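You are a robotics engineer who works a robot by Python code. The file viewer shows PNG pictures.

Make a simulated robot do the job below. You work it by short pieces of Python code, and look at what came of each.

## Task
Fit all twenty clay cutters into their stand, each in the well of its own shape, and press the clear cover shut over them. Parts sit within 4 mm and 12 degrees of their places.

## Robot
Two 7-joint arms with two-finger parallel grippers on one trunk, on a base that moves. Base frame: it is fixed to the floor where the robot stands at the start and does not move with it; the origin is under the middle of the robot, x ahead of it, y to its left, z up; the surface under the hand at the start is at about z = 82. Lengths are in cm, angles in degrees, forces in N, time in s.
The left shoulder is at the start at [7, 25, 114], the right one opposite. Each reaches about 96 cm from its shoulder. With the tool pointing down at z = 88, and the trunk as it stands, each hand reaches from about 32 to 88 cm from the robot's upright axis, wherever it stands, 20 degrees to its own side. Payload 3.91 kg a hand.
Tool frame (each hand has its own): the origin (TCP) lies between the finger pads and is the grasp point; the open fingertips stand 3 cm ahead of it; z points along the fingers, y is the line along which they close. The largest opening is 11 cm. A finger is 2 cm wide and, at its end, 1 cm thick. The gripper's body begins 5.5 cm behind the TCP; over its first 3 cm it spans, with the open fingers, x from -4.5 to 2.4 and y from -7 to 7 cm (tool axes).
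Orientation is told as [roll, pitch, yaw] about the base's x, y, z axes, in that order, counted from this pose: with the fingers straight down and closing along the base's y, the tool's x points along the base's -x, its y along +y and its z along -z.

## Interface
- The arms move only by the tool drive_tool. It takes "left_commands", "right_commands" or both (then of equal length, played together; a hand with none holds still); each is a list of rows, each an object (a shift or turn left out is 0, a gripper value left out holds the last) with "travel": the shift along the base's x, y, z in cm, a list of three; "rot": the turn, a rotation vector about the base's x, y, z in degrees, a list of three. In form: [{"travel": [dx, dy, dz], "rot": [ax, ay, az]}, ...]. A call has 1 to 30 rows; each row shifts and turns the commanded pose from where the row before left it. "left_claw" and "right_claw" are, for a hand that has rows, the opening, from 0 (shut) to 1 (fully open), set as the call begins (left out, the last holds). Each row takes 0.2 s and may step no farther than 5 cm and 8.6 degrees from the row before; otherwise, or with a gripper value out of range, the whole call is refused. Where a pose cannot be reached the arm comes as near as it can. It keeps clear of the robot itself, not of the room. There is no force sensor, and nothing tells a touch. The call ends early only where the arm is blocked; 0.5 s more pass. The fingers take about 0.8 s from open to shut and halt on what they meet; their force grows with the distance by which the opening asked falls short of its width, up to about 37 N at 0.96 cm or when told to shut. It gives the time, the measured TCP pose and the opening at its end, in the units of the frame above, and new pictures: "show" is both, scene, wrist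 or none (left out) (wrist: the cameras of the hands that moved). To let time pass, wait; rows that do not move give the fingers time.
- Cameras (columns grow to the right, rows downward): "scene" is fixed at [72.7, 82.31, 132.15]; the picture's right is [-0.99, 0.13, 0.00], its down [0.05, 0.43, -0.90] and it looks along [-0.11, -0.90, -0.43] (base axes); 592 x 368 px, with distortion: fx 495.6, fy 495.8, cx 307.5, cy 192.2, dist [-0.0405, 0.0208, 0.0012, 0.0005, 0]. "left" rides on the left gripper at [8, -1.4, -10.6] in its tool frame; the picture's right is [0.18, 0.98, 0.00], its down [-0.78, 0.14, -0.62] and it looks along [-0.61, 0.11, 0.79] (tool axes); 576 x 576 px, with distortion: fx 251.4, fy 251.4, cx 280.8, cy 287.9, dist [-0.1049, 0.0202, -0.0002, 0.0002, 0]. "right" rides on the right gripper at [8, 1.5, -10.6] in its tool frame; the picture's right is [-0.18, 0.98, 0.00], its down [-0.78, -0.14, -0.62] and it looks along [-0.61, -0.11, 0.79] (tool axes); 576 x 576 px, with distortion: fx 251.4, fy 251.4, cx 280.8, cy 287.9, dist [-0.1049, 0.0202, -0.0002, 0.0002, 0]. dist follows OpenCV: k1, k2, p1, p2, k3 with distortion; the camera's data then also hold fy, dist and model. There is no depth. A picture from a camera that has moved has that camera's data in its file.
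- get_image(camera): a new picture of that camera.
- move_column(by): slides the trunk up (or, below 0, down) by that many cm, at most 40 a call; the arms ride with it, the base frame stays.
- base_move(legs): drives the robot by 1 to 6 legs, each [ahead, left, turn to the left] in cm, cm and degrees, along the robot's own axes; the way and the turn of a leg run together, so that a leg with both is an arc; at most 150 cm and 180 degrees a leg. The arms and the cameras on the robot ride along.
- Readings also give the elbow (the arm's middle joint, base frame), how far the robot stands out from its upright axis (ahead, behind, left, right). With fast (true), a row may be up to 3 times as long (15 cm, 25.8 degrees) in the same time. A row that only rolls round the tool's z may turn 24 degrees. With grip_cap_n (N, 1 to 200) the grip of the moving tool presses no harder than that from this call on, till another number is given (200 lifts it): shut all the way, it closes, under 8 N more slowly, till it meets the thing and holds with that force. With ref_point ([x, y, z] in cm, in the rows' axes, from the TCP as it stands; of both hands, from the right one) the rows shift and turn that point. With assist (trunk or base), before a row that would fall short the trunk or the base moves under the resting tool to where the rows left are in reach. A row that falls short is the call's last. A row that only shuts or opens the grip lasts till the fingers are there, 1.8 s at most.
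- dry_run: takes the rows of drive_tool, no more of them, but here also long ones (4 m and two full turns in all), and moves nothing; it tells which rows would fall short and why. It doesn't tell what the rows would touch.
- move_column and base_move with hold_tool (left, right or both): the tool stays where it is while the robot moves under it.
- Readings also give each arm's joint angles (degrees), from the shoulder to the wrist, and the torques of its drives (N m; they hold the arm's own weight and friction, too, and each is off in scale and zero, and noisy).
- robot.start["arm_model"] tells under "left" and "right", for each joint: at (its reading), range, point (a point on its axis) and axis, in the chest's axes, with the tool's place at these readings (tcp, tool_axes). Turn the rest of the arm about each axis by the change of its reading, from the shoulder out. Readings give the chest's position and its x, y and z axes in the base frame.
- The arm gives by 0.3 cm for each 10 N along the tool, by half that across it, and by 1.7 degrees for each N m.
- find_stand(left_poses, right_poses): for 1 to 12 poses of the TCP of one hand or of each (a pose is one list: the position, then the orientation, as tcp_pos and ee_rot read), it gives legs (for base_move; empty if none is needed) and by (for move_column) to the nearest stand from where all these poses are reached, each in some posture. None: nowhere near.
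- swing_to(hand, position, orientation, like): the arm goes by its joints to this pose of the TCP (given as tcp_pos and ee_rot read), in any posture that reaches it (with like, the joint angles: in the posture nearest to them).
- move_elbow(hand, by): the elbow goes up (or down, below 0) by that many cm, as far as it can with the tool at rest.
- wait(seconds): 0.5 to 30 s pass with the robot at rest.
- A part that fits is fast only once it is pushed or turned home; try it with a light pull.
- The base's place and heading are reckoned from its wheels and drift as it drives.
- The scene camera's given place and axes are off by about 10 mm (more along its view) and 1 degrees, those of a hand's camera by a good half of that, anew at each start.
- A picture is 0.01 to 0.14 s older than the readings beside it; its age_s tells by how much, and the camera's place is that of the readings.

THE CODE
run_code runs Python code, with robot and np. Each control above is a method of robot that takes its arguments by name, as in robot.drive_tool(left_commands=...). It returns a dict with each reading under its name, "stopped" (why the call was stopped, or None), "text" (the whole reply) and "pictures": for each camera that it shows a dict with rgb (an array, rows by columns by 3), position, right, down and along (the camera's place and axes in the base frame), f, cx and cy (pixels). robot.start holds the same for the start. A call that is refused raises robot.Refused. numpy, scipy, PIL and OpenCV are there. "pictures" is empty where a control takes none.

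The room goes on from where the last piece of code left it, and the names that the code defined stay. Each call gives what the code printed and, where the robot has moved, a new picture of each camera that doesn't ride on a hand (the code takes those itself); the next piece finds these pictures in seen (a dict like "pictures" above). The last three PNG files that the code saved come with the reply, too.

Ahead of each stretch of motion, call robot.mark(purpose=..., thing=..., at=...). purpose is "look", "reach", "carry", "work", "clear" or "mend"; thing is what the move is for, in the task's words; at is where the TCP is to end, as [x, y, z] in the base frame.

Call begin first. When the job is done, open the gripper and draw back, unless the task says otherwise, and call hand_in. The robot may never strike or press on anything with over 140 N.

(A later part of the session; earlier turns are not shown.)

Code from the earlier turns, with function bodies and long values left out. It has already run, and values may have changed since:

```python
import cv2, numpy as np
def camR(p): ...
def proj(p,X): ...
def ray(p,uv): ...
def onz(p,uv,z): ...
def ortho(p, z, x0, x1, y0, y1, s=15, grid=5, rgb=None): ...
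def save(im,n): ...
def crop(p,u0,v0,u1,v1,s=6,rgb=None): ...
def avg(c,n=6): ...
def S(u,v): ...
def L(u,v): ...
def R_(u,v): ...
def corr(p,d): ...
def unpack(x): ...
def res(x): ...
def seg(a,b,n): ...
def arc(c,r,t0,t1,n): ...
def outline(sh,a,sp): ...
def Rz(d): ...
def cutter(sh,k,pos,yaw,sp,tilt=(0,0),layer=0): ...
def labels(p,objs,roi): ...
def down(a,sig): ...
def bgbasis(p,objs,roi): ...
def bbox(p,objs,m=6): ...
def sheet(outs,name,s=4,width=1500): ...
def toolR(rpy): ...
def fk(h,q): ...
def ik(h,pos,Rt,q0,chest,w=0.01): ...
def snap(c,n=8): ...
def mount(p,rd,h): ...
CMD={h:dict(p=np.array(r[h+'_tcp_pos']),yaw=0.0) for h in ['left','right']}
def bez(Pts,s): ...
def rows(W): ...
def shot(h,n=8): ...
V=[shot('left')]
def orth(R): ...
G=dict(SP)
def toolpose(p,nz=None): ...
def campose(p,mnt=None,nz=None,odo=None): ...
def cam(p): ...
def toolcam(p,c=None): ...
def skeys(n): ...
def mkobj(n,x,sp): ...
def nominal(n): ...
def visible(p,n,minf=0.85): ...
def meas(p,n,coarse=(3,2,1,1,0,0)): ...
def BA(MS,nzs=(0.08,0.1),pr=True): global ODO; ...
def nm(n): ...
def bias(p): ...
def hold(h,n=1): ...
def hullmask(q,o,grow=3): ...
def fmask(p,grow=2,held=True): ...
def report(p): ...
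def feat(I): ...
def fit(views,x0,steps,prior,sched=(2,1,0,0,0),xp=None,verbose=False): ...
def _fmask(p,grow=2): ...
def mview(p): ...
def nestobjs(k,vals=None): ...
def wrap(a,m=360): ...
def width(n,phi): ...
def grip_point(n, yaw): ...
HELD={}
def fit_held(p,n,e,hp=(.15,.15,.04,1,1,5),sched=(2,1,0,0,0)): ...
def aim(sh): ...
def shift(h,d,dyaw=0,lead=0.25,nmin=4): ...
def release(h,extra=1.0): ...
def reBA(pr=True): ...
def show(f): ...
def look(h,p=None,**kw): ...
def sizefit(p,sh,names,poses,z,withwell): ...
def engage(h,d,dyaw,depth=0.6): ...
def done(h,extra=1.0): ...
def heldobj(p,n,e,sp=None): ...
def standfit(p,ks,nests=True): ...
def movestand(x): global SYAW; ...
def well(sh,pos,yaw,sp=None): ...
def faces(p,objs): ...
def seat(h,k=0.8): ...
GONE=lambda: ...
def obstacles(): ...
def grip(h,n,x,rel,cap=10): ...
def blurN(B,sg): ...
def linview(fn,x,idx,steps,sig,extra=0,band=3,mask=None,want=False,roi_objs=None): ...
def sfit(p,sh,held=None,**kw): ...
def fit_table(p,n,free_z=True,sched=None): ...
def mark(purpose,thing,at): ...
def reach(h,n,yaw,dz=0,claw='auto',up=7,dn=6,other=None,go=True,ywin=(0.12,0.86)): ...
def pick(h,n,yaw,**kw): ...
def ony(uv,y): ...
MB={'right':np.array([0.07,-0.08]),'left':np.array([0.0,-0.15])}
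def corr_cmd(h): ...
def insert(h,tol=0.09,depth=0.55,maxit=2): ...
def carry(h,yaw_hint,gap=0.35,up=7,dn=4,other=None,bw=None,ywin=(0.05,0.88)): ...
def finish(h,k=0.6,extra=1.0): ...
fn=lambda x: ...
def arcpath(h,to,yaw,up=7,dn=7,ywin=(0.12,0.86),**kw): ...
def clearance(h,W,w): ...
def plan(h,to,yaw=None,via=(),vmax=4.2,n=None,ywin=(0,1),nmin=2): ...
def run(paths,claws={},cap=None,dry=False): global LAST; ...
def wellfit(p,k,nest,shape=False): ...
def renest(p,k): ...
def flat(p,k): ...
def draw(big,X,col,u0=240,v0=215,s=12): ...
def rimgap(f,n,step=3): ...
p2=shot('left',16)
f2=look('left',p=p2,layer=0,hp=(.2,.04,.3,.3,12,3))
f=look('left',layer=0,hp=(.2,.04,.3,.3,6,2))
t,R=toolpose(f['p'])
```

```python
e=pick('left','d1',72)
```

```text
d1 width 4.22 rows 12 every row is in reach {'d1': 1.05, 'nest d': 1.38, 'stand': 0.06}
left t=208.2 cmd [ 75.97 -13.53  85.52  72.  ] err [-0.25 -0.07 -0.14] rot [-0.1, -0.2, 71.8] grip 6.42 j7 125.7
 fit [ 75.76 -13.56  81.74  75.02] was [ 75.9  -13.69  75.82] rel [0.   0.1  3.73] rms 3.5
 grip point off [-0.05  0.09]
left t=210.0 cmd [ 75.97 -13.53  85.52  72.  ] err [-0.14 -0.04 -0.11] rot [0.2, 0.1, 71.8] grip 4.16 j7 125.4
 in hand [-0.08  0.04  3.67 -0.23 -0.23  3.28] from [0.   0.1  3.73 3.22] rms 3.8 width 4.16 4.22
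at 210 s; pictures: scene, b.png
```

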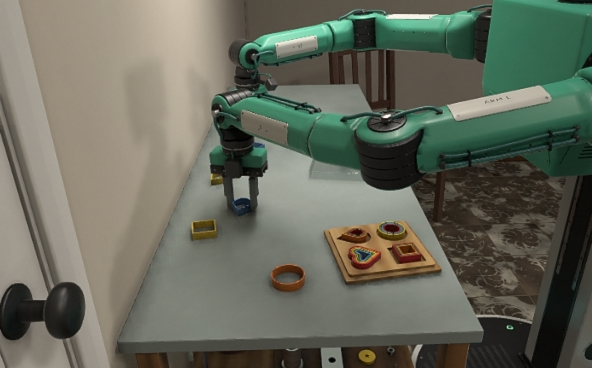

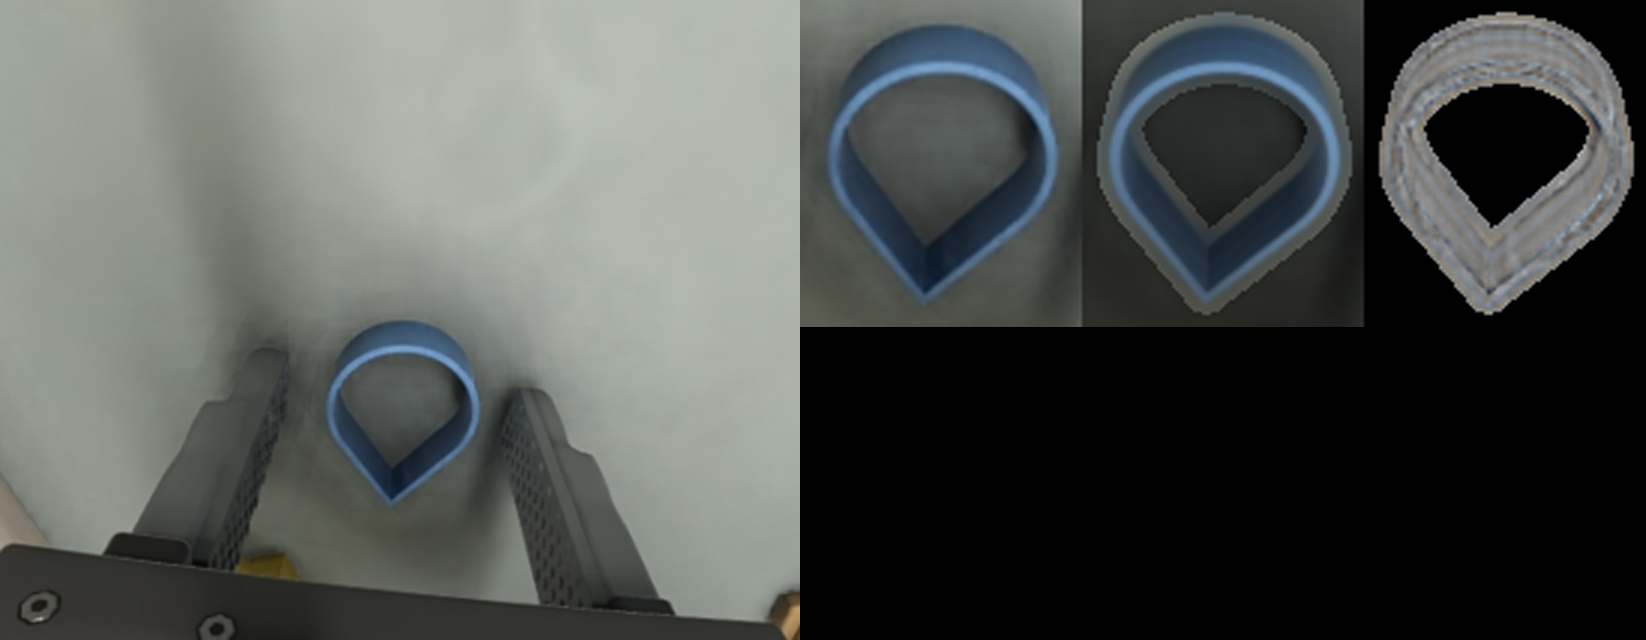

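```python
f=carry('left',1,bw=[-0.02,-0.2,0.08])
rimgap(f,'d1',5)
```

```text
rows 16 every row is in reach {'nest d': 0.29, 'stand': 1.22}
left t=213.7 cmd [54.41  3.89 88.25  0.18] err [-0.1  -0.01 -0.01] rot [0.1, 0.1, 0.3] grip 4.16 j7 80.6
 nz [ 0.12 -0.06 -0.06 -0.07 -0.05  0.13] bias [-0.01 -0.05  0.07] 0.15 rms [5.2, 8.3, 4.8, 4.4]
  d4 off [0.074 0.001] -0.7 moved [-0.05 -0.01 -0.65] sd [0.01  0.006 0.475]
  d3 off [ 0.109 -0.018] 0.7 moved [-0.04 -0.03  0.74] sd [0.008 0.004 0.401]
  d2 off [0.139 0.046] 0.3 moved [-0.03 -0.01  0.79] sd [0.006 0.005 0.331]
  held d1 e [-0.07  0.04  3.65 -0.22  0.2   3.22] sd [0.   0.   0.01 0.04 0.06 0.09] off [0.16  0.208 1.874] -0.4 lean [0.3 0.1]
  to nest [-0.022 -0.162  0.696] gap 0.35
[3.23 0.36] gap 0.263 z over top 0.34
[1.7  1.37] gap 0.259 z over top 0.34
[0.34 2.07] gap 0.284 z over top 0.35
[-0.95  1.83] gap 0.256 z over top 0.36
[-1.79  0.83] gap 0.166 z over top 0.36
[-1.8  -0.48] gap 0.055 z over top 0.37
[-0.97 -1.49] gap -0.025 z over top 0.36
[ 0.31 -1.75] gap -0.035 z over top 0.36
[ 1.55 -1.07] gap 0.016 z over top 0.35
[2.95 0.12] gap 0.039 z over top 0.34
at 214 s; pictures: scene, a.png
```

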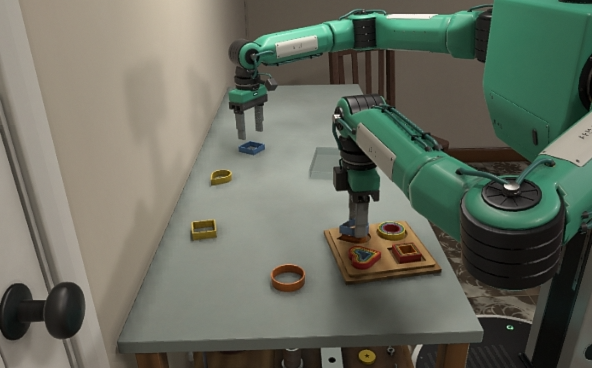

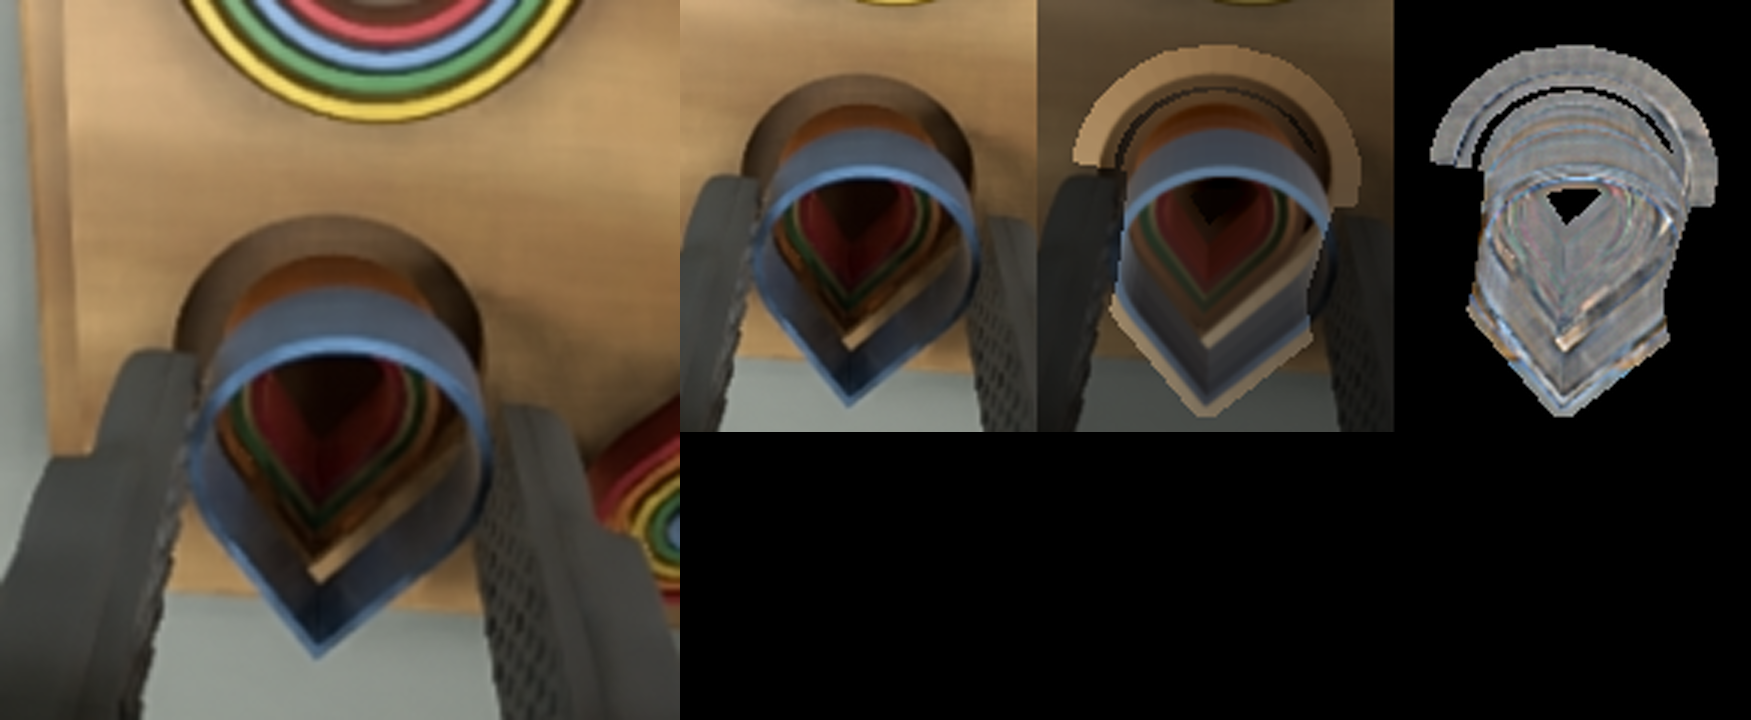

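```python
H=HELD['left']; H['e']=f['e']; c=corr_cmd('left'); print(c,MB)
shift('left',[c[0]+0.02,c[1],-0.15],0.3,nmin=3); f=look('left'); rimgap(f,'d1',5)
```

```text
[-0.02365524 -0.1275059 ] {'right': array([-0.03, -0.2 ]), 'left': array([ 0.  , -0.15])}
left t=214.5 cmd [54.41  3.77 88.1   0.48] err [-0.24 -0.05  0.08] rot [0.1, 0.0, 0.8] grip 4.16 j7 81.3
  torq [21.61, 2.36, 7.61, -0.79, -0.02, 0.05, 0.29]
 nz [ 0.09 -0.05 -0.    0.05 -0.07  0.18] bias [-0.02 -0.14  0.06] 0.4 rms [5.1, 7.9, 4.7, 4.3]
  d4 off [ 0.078 -0.007] 0.3 moved [-0.04 -0.01  0.35] sd [0.009 0.004 0.462]
  d3 off [ 0.111 -0.01 ] 0.6 moved [-0.04 -0.02  0.71] sd [0.007 0.004 0.368]
  d2 off [0.143 0.054] 0.4 moved [-0.03  0.    0.97] sd [0.006 0.007 0.361]
  held d1 e [-0.05  0.03  3.65 -0.27  0.51  3.38] sd [0.   0.   0.   0.04 0.06 0.09] off [ 0.126 -0.015  1.72 ] 0.3 lean [0.7 0.1]
  to nest [0.016 0.069 0.164] gap 0.2
[3.19 0.17] gap 0.194 z over top 0.16
[1.64 1.16] gap 0.051 z over top 0.18
[0.28 1.84] gap 0.049 z over top 0.19
[-1.01  1.59] gap 0.072 z over top 0.21
[-1.84  0.58] gap 0.117 z over top 0.22
[-1.83 -0.73] gap 0.163 z over top 0.22
[-0.99 -1.74] gap 0.189 z over top 0.21
[ 0.3  -1.97] gap 0.187 z over top 0.2
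[ 1.53 -1.28] gap 0.162 z over top 0.19
[ 2.92 -0.07] gap 0.167 z over top 0.17
at 215 s; pictures: scene, a.png
```

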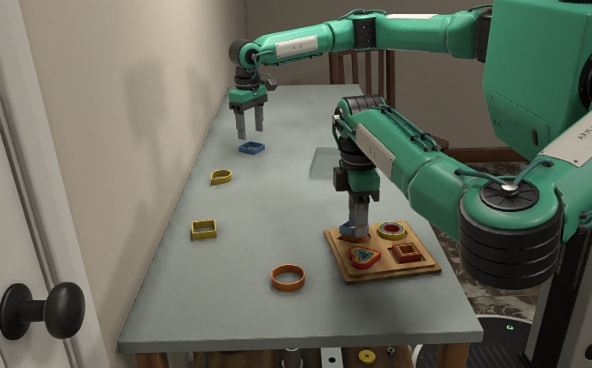

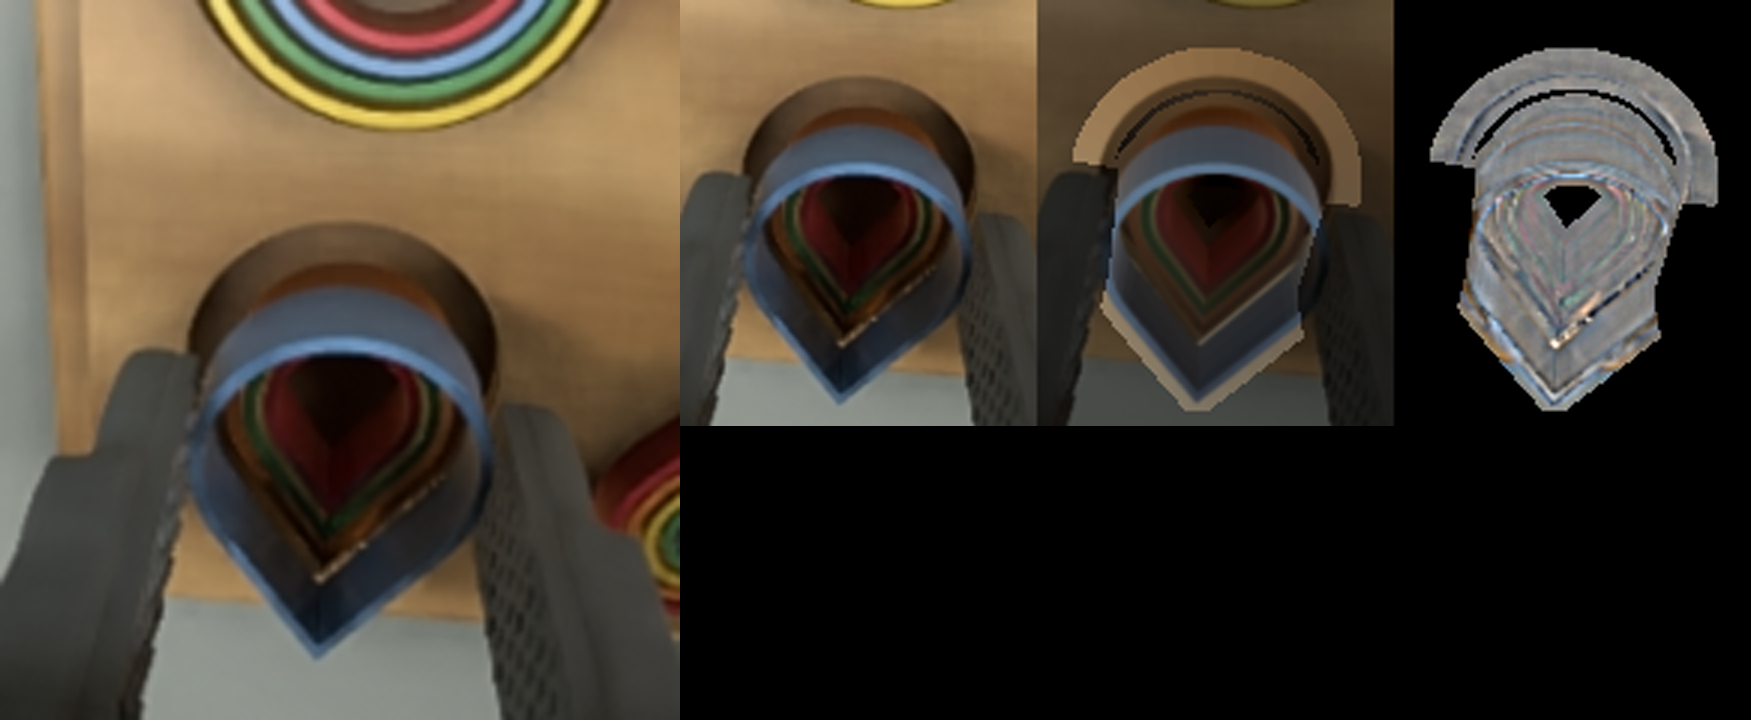

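```python
f=engage('left',[0.04,0.05],0.0,0.5); rimgap(f,'d1',5)
```

```text
left t=215.6 cmd [54.45  3.82 87.4   0.48] err [-0.15 -0.08  0.01] rot [0.2, 0.2, 0.7] grip 4.16 j7 81.0
  torq [21.76, 1.17, 8.69, -1.19, 0.08, -0.07, 0.14]
 nz [-0.04  0.04 -0.03  0.05 -0.06  0.18] bias [-0.13 -0.13  0.06] 0.36 rms [5.0, 8.3, 5.0, 4.5]
  d4 off [ 0.114 -0.002] -0.9 moved [-0.01 -0.01 -0.87] sd [0.004 0.004 0.454]
  d3 off [ 0.124 -0.008] 0.9 moved [-0.02 -0.02  0.95] sd [0.006 0.003 0.37 ]
  d2 off [0.124 0.054] 0.7 moved [-0.04  0.    1.24] sd [0.009 0.005 0.406]
  held d1 e [-0.06  0.03  3.64 -0.22  0.1   3.34] sd [0.01 0.   0.01 0.08 0.08 0.1 ] off [0.066 0.042 1.036] 0.2 lean [0.2 0.1]
  to nest [0.058 0.012 0.519] gap -0.48
  slip [-0.01  0.   -0.01  0.05 -0.41 -0.04]
[3.15 0.22] gap 0.146 z over top -0.5
[1.6  1.22] gap 0.072 z over top -0.49
[0.24 1.89] gap 0.102 z over top -0.49
[-1.05  1.65] gap 0.142 z over top -0.48
[-1.88  0.64] gap 0.171 z over top -0.48
[-1.87 -0.67] gap 0.18 z over top -0.48
[-1.03 -1.68] gap 0.163 z over top -0.48
[ 0.25 -1.92] gap 0.127 z over top -0.48
[ 1.49 -1.23] gap 0.094 z over top -0.49
[ 2.87 -0.02] gap 0.111 z over top -0.5
at 216 s; pictures: scene, a.png
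```

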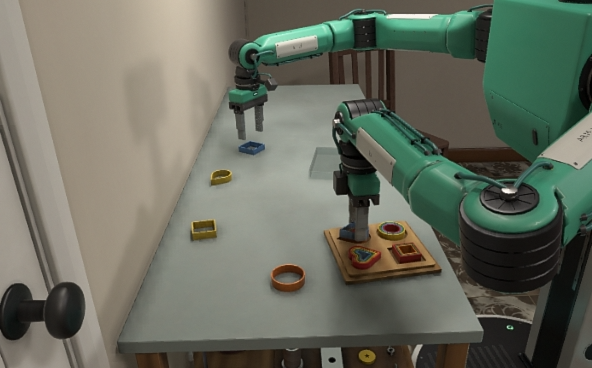

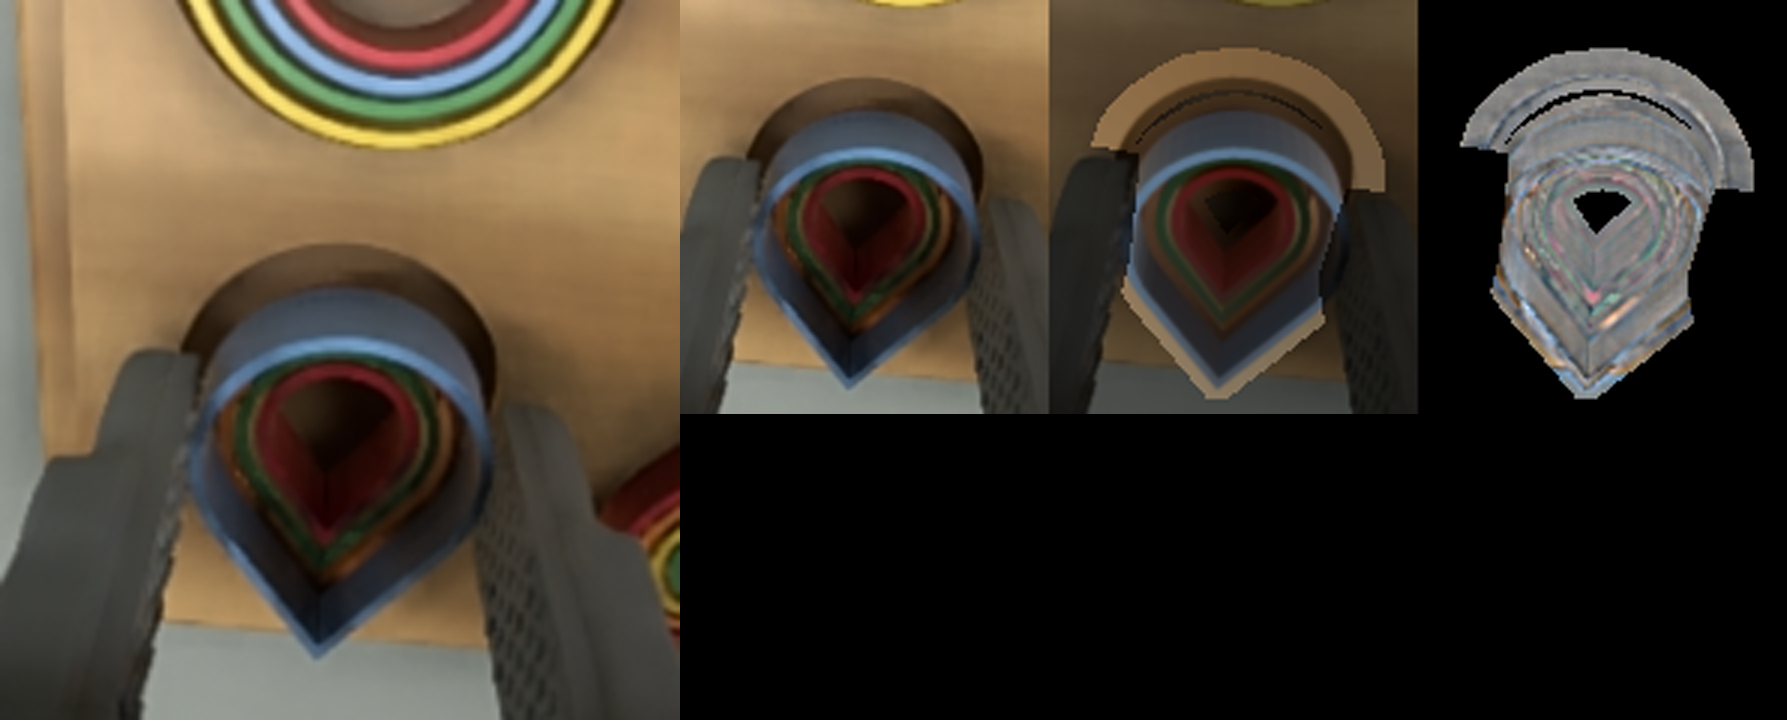

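```python
g=finish('left',0.7); x=flat(V[-1],'d')
for cl in (7.9,7.5,7.2):
    try: reach('left','c0',2,claw=cl,go=False)
    except AssertionError: print('no',cl)
```

```text
left t=216.6 cmd [54.4   3.79 86.78  0.35] err [-0.02 -0.02 -0.02] rot [0.1, 0.2, 0.7] grip 4.16 j7 80.8
  torq [22.46, 1.41, 7.73, -0.83, -0.03, 0.06, 0.14]
left t=217.2 cmd [54.4   3.79 86.78  0.35] err [-0.02  0.01  0.01] rot [0.2, 0.2, 0.2] grip 5.17 j7 80.3
 nz [ 0.05  0.03  0.04 -0.06 -0.08  0.12] bias [-0.02 -0.11  0.03] -0.03 rms [5.6, 8.2, 4.8, 4.4]
  d4 off [ 0.113 -0.   ] -0.4 moved [-0.01 -0.01 -0.41] sd [0.003 0.003 0.29 ]
  d3 off [0.131 0.003] -0.2 moved [-0.02 -0.01 -0.09] sd [0.002 0.003 0.182]
  d2 off [0.124 0.01 ] -0.0 moved [-0.04 -0.04  0.5 ] sd [0.002 0.002 0.104]
  d1 off [0.111 0.015] -0.3 moved [ 0.09  0.   -0.38] sd [0.001 0.002 0.114]
  flat? d1 off [0.1  0.01 0.01] tilt [-0.3  0. ] rms 5.6
c0 width 5.72 rows 9 every row is in reach {'c0': 0.98, 'nest h': 0.0, 'stand': 0.17}
no 7.9
c0 width 5.72 rows 9 every row is in reach {'c0': 0.78, 'nest h': 0.01, 'stand': 0.17}
no 7.5
c0 width 5.72 rows 9 every row is in reach {'c0': 0.63, 'nest h': 0.16, 'nest d': 1.47, 'stand': 0.17}
no 7.2
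at 217 s; pictures: scene, a.png, c.png
```

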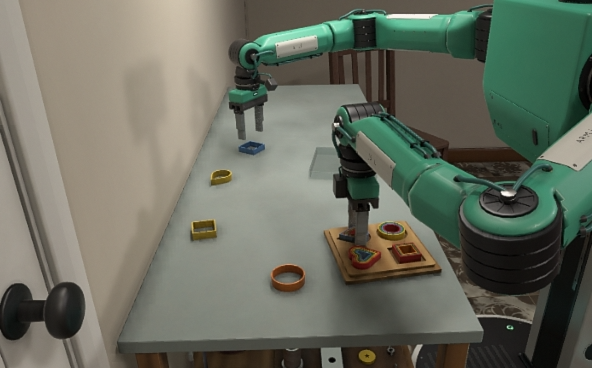

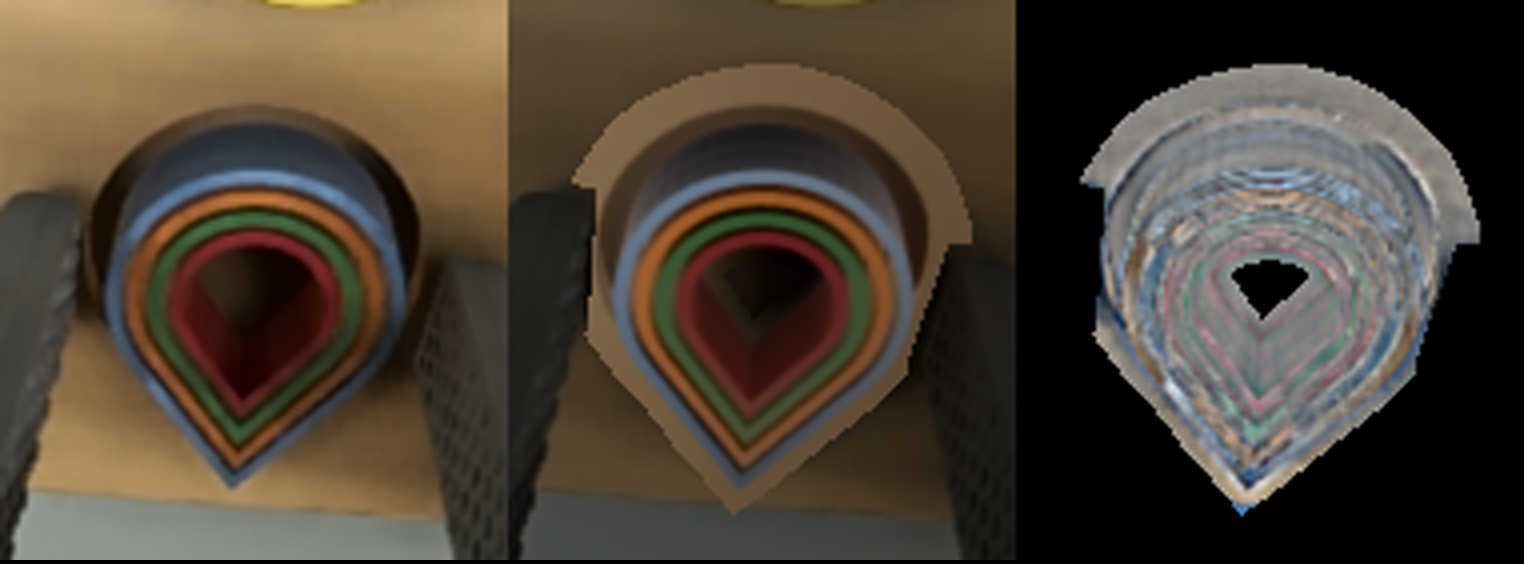

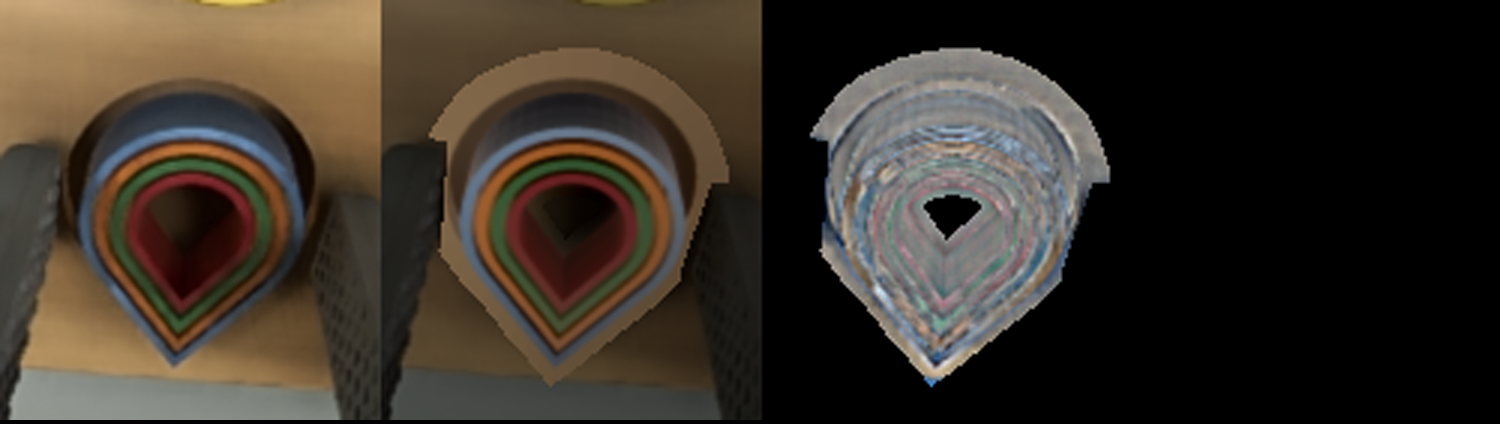

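```python
e=pick('left','c0',2,claw=7.05)
```

```text
c0 width 5.72 rows 9 every row is in reach {'c0': 0.56, 'nest h': 0.23, 'nest d': 1.4, 'stand': 0.17}
left t=219.4 cmd [68.48 13.99 85.52  2.  ] err [ 0.13 -0.04 -0.03] rot [0.1, 0.2, 2.3] grip 7.05 j7 55.1
 fit [ 68.43  13.77  81.72 -16.68] was [ 68.43  13.87 -16.68] rel [ 0.2  -0.04  3.64] rms 5.1
 grip point off [ 0.22 -0.03]
left t=220.6 cmd [68.48 13.99 85.52  2.  ] err [ 0.12 -0.05  0.02] rot [0.2, -0.1, 2.2] grip 5.61 j7 55.3
 in hand [ 0.15  0.04  3.6  -0.21 -0.22  0.  ] from [ 0.2  -0.04  3.64  0.  ] rms 4.9 width 5.61 5.72
at 221 s; pictures: scene, b.png
```

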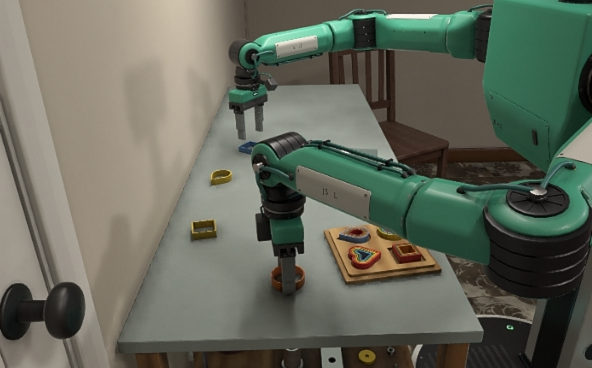

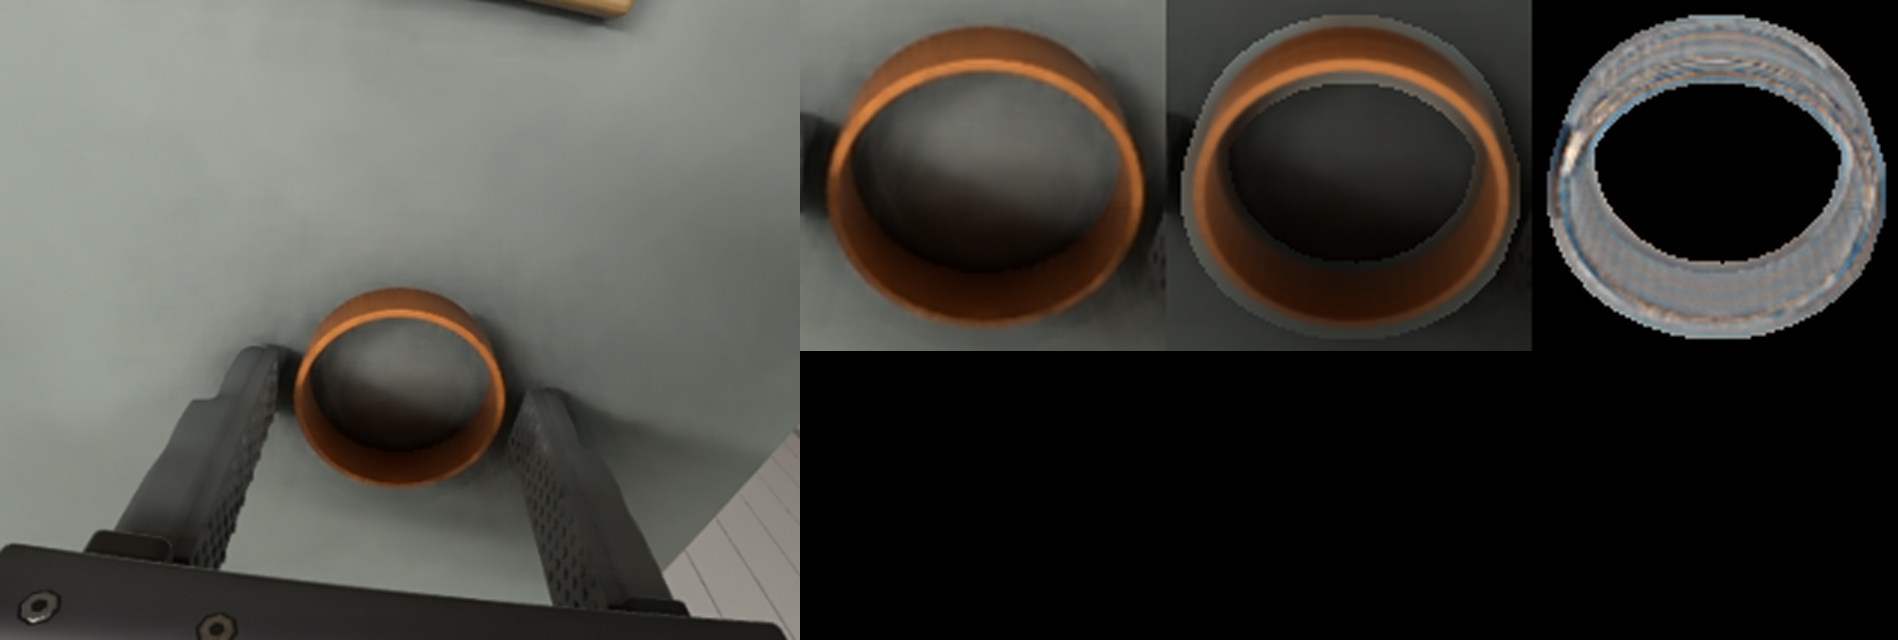

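```python
f=carry('left',2,bw=[-0.03,-0.12,0.07])
rimgap(f,'c0',6)
```

```text
rows 13 every row is in reach {'nest c': 0.33, 'stand': 1.23}
left t=223.5 cmd [47.84  3.24 88.2   2.  ] err [-0.07  0.08  0.03] rot [0.1, -0.1, 2.2] grip 5.6 j7 92.4
 nz [ 0.17 -0.04  0.04 -0.04 -0.18  0.12] bias [-0.02 -0.14  0.1 ] 0.26 rms [5.9, 4.4, 6.8]
  c4 off [0.118 0.023]  moved [0.05 0.03 0.  ] sd [0.004 0.004 0.001]
  c3 off [0.118 0.005]  moved [0.04 0.03 0.  ] sd [0.005 0.004 0.001]
  c2 off [ 0.065 -0.052]  moved [-0.01  0.02  0.  ] sd [0.007 0.004 0.001]
  c1 off [ 0.108 -0.058]  moved [-0.    0.01  0.  ] sd [0.004 0.004 0.001]
  held c0 e [ 0.18  0.03  3.59 -0.3   0.23  0.  ] sd [0.   0.   0.   0.04 0.04 0.  ] off [ 0.11  -0.099  1.914]  lean [0.  0.3]
  to nest [-0.002  0.042  0.   ] gap 0.39
[2.68 0.06] gap 0.124 z over top 0.39
[1.82 1.93] gap 0.095 z over top 0.38
[-0.1   2.63] gap 0.083 z over top 0.38
[-1.96  1.78] gap 0.096 z over top 0.39
[-2.67 -0.15] gap 0.125 z over top 0.4
[-1.82 -2.01] gap 0.154 z over top 0.4
[ 0.11 -2.72] gap 0.166 z over top 0.41
[ 1.97 -1.86] gap 0.153 z over top 0.4
at 224 s; pictures: scene, a.png
```

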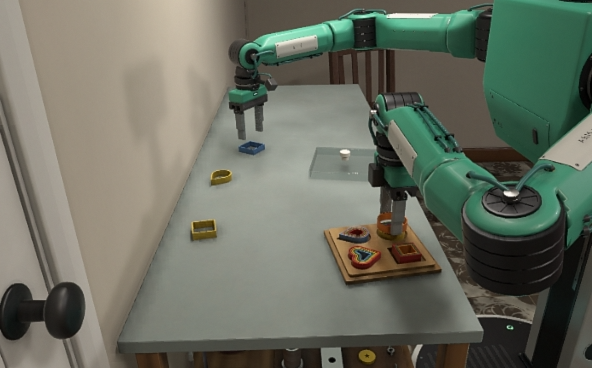

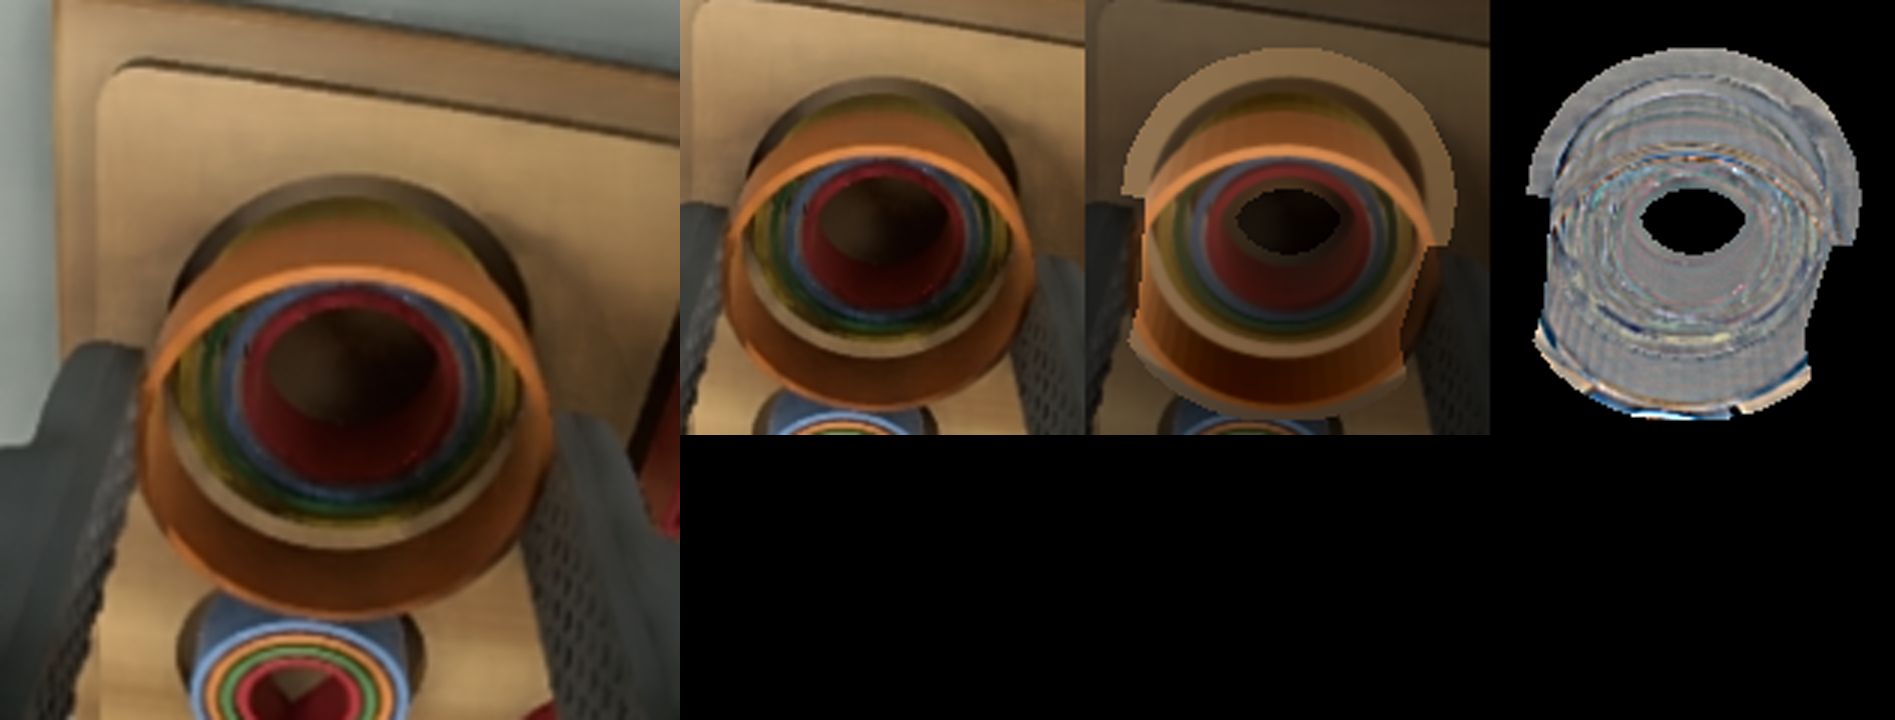

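```python
f=engage('left',[0.0,0.04],0.0,0.5); rimgap(f,'c0',6)
```

```text
left t=224.6 cmd [47.84  3.28 87.3   2.  ] err [-0.15 -0.01  0.08] rot [0.2, -0.1, 2.2] grip 5.6 j7 92.1
  torq [20.01, 1.5, 7.01, -0.66, -0.05, -0.04, 0.07]
 nz [-0.03 -0.03  0.06 -0.11 -0.29  0.02] bias [-0.07 -0.1   0.13] 0.25 rms [5.4, 4.3, 6.1]
  c4 off [0.102 0.02 ]  moved [0.03 0.02 0.  ] sd [0.003 0.003 0.001]
  c3 off [0.107 0.005]  moved [0.03 0.03 0.  ] sd [0.002 0.003 0.001]
  c2 off [ 0.092 -0.039]  moved [0.02 0.03 0.  ] sd [0.004 0.003 0.001]
  c1 off [ 0.126 -0.044]  moved [0.01 0.03 0.  ] sd [0.006 0.004 0.001]
  held c0 e [ 0.18  0.02  3.58 -0.45  0.16  0.  ] sd [0.   0.   0.01 0.07 0.06 0.  ] off [ 0.073 -0.026  1.058]  lean [-0.2  0.4]
  to nest [ 0.053 -0.017  0.   ] gap -0.46
  slip [ 0.   -0.01 -0.01 -0.15 -0.08  0.  ]
[2.62 0.12] gap 0.073 z over top -0.45
[1.77 1.98] gap 0.103 z over top -0.47
[-0.16  2.69] gap 0.145 z over top -0.48
[-2.02  1.84] gap 0.176 z over top -0.48
[-2.73 -0.09] gap 0.176 z over top -0.47
[-1.87 -1.95] gap 0.146 z over top -0.45
[ 0.05 -2.66] gap 0.104 z over top -0.44
[ 1.91 -1.8 ] gap 0.073 z over top -0.44
at 225 s; pictures: scene, a.png
```

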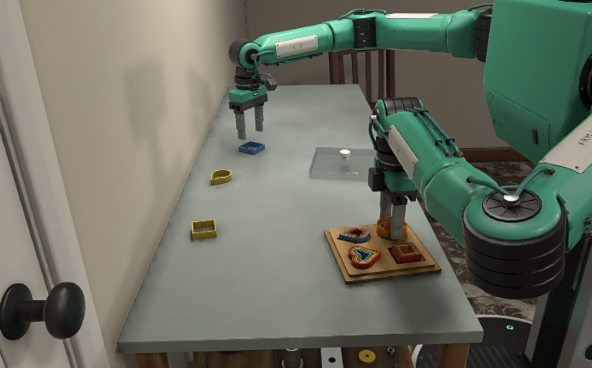

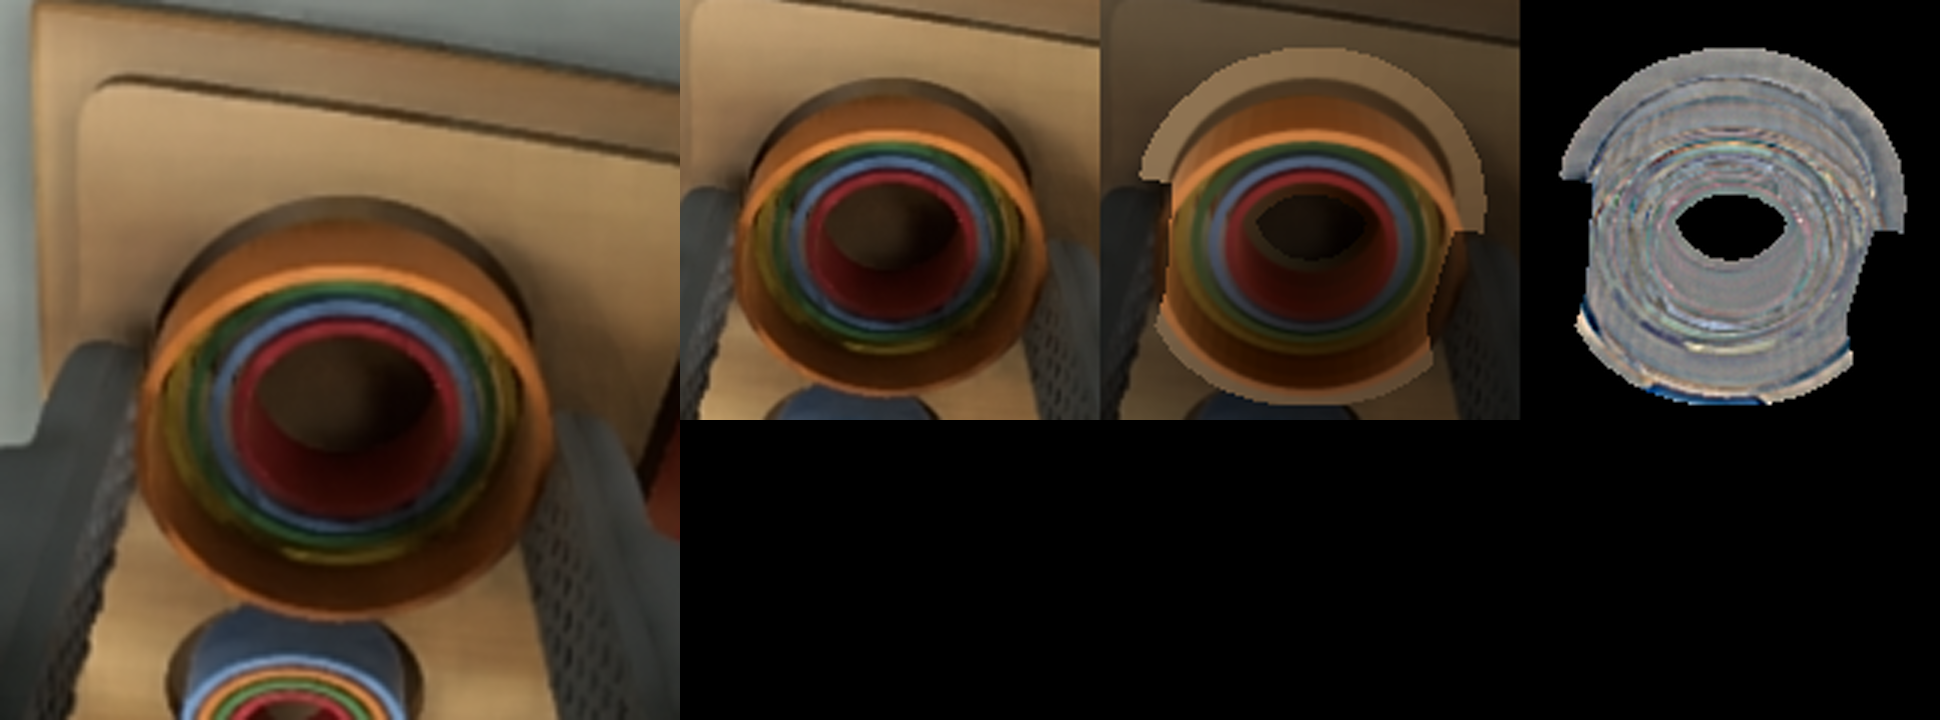

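```python
HELD['left']['e']=f['e']; t,R=toolpose(f['p'])
shift('left',[-0.055,0.015,G['zw']+3.97-t[2]],0,lead=0.25)
f0=f; f=look('left',layer=0,hp=(.1,.04,.2,.15,4,2)); print('slip',(f['e']-f0['e']).round(2))
```

```text
left t=225.9 cmd [47.78  3.29 86.63  2.  ] err [-0.07 -0.12  0.07] rot [0.2, -0.1, 2.1] grip 5.6 j7 92.0
  torq [20.35, 1.7, 6.75, -0.58, -0.05, 0.07, 0.15]
 nz [ 0.04 -0.07  0.05 -0.07 -0.18  0.09] bias [-0.05 -0.23  0.07] 0.28 rms [4.9, 4.4, 5.5]
  c4 off [ 0.094 -0.001]  moved [0.02 0.   0.  ] sd [0.002 0.003 0.001]
  c3 off [ 0.099 -0.018]  moved [0.02 0.01 0.  ] sd [0.002 0.003 0.001]
  c2 off [ 0.089 -0.054]  moved [0.02 0.01 0.  ] sd [0.002 0.003 0.001]
  c1 off [ 0.087 -0.075]  moved [-0.02 -0.01  0.  ] sd [0.002 0.002 0.001]
  held c0 e [ 0.18  0.02  3.59 -0.48  0.12  0.  ] sd [0.   0.   0.01 0.07 0.06 0.  ] off [ 0.028 -0.13   0.319]  lean [-0.1  0.4]
  to nest [0.059 0.055 0.   ] gap -1.2
slip [-0.    0.    0.01 -0.03 -0.03  0.  ]
at 226 s; pictures: scene, a.png
```

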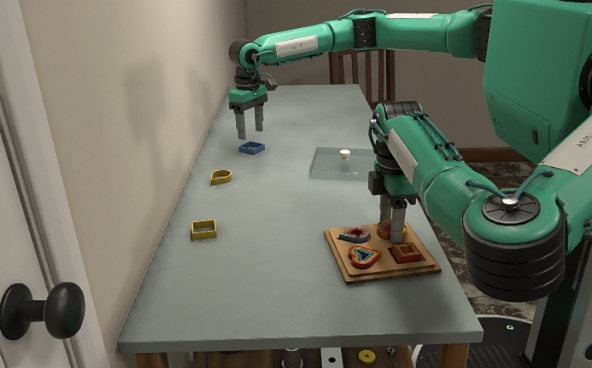

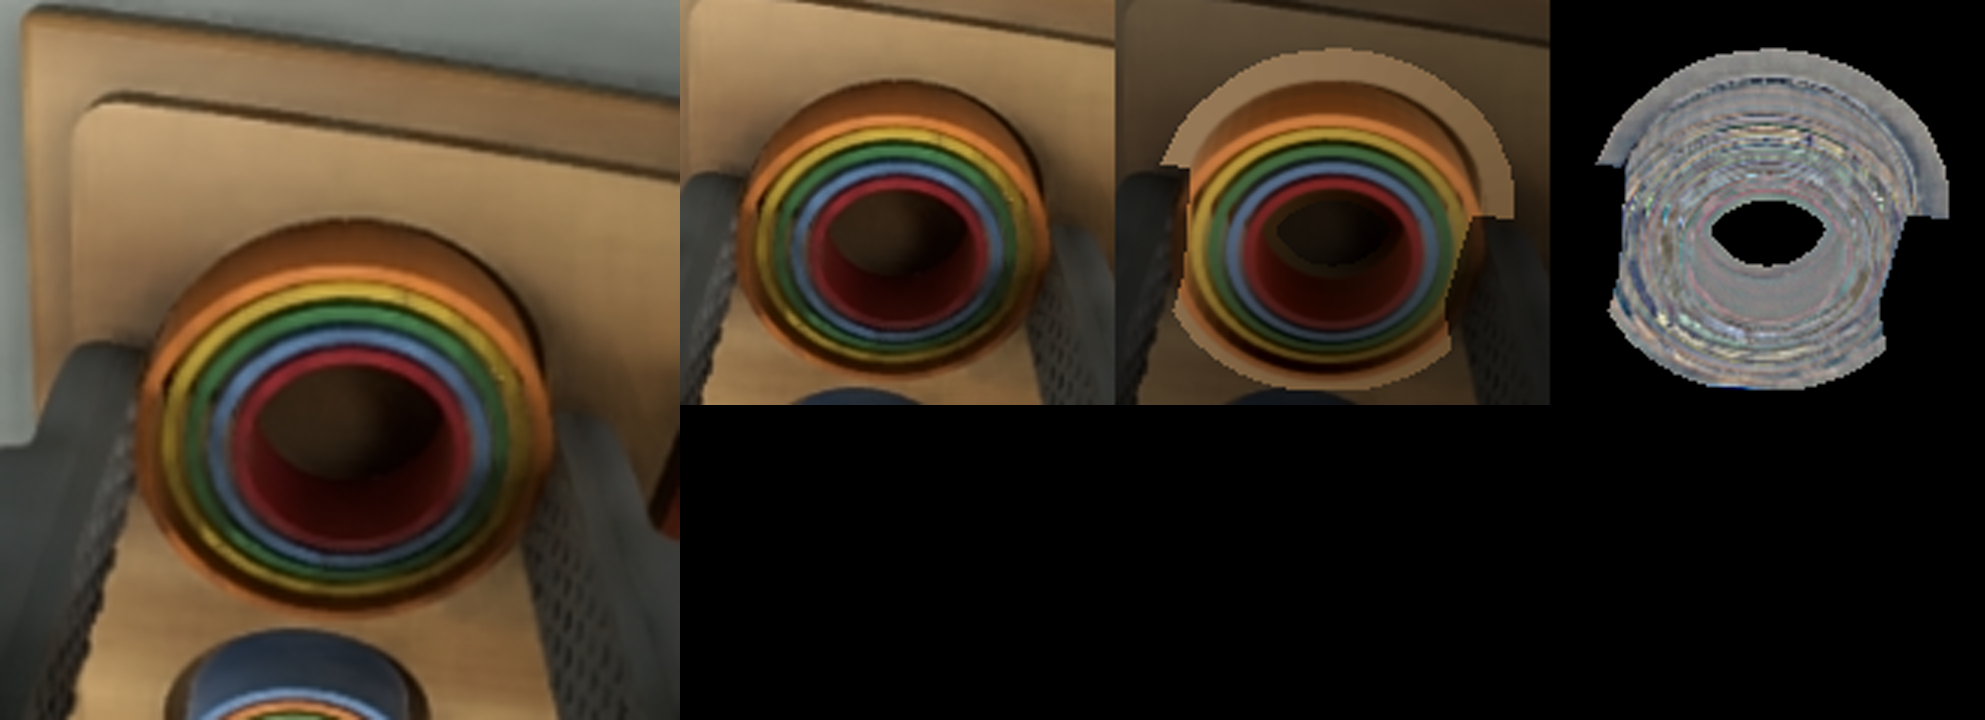

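```python
g=done('left',1.0); x=flat(V[-1],'c')
for yw in (5.8,-84.2,95.8):
    try: reach('left','s1',yw,claw=None,go=False)
    except AssertionError: print('no',yw)
```

```text
left t=226.4 cmd [47.78  3.29 86.63  2.  ] err [-0.04 -0.02 -0.01] rot [0.1, -0.1, 2.3] grip 6.63 j7 92.0
 nz [ 0.1  -0.13 -0.03 -0.09 -0.16  0.15] bias [-0.05 -0.24  0.  ] 0.28 rms [5.5, 4.5, 5.6]
  c4 off [0.098 0.006]  moved [0.03 0.01 0.  ] sd [0.002 0.003 0.001]
  c3 off [ 0.106 -0.012]  moved [0.03 0.01 0.  ] sd [0.002 0.002 0.001]
  c2 off [ 0.092 -0.049]  moved [0.02 0.02 0.  ] sd [0.002 0.003 0.001]
  c1 off [ 0.092 -0.066]  moved [-0.02  0.    0.  ] sd [0.002 0.002 0.001]
  c0 off [ 0.041 -0.085]  moved [0.01 0.05 0.  ] sd [0.002 0.002 0.001]
  flat? c0 off [ 0.05 -0.09 -0.  ] tilt [-0.3 -0.3] rms 5.4
s1 width 4.58 rows 13 every row is in reach {'s1': 0.87, 'nest c': 0.38, 'nest s': 1.35, 'stand': 0.02, 'wall': 3.2}
s1 width 4.58 rows 16 every row is in reach {'s1': 0.96, 'nest c': 0.38, 'nest s': 1.35, 'stand': 0.02, 'wall': 0.7}
s1 width 4.58 rows 17 every row is in reach {'s1': 0.96, 'nest c': 0.38, 'nest s': 1.35, 'stand': 0.02, 'wall': 0.7}
at 226 s; pictures: scene, a.png, c.png
```

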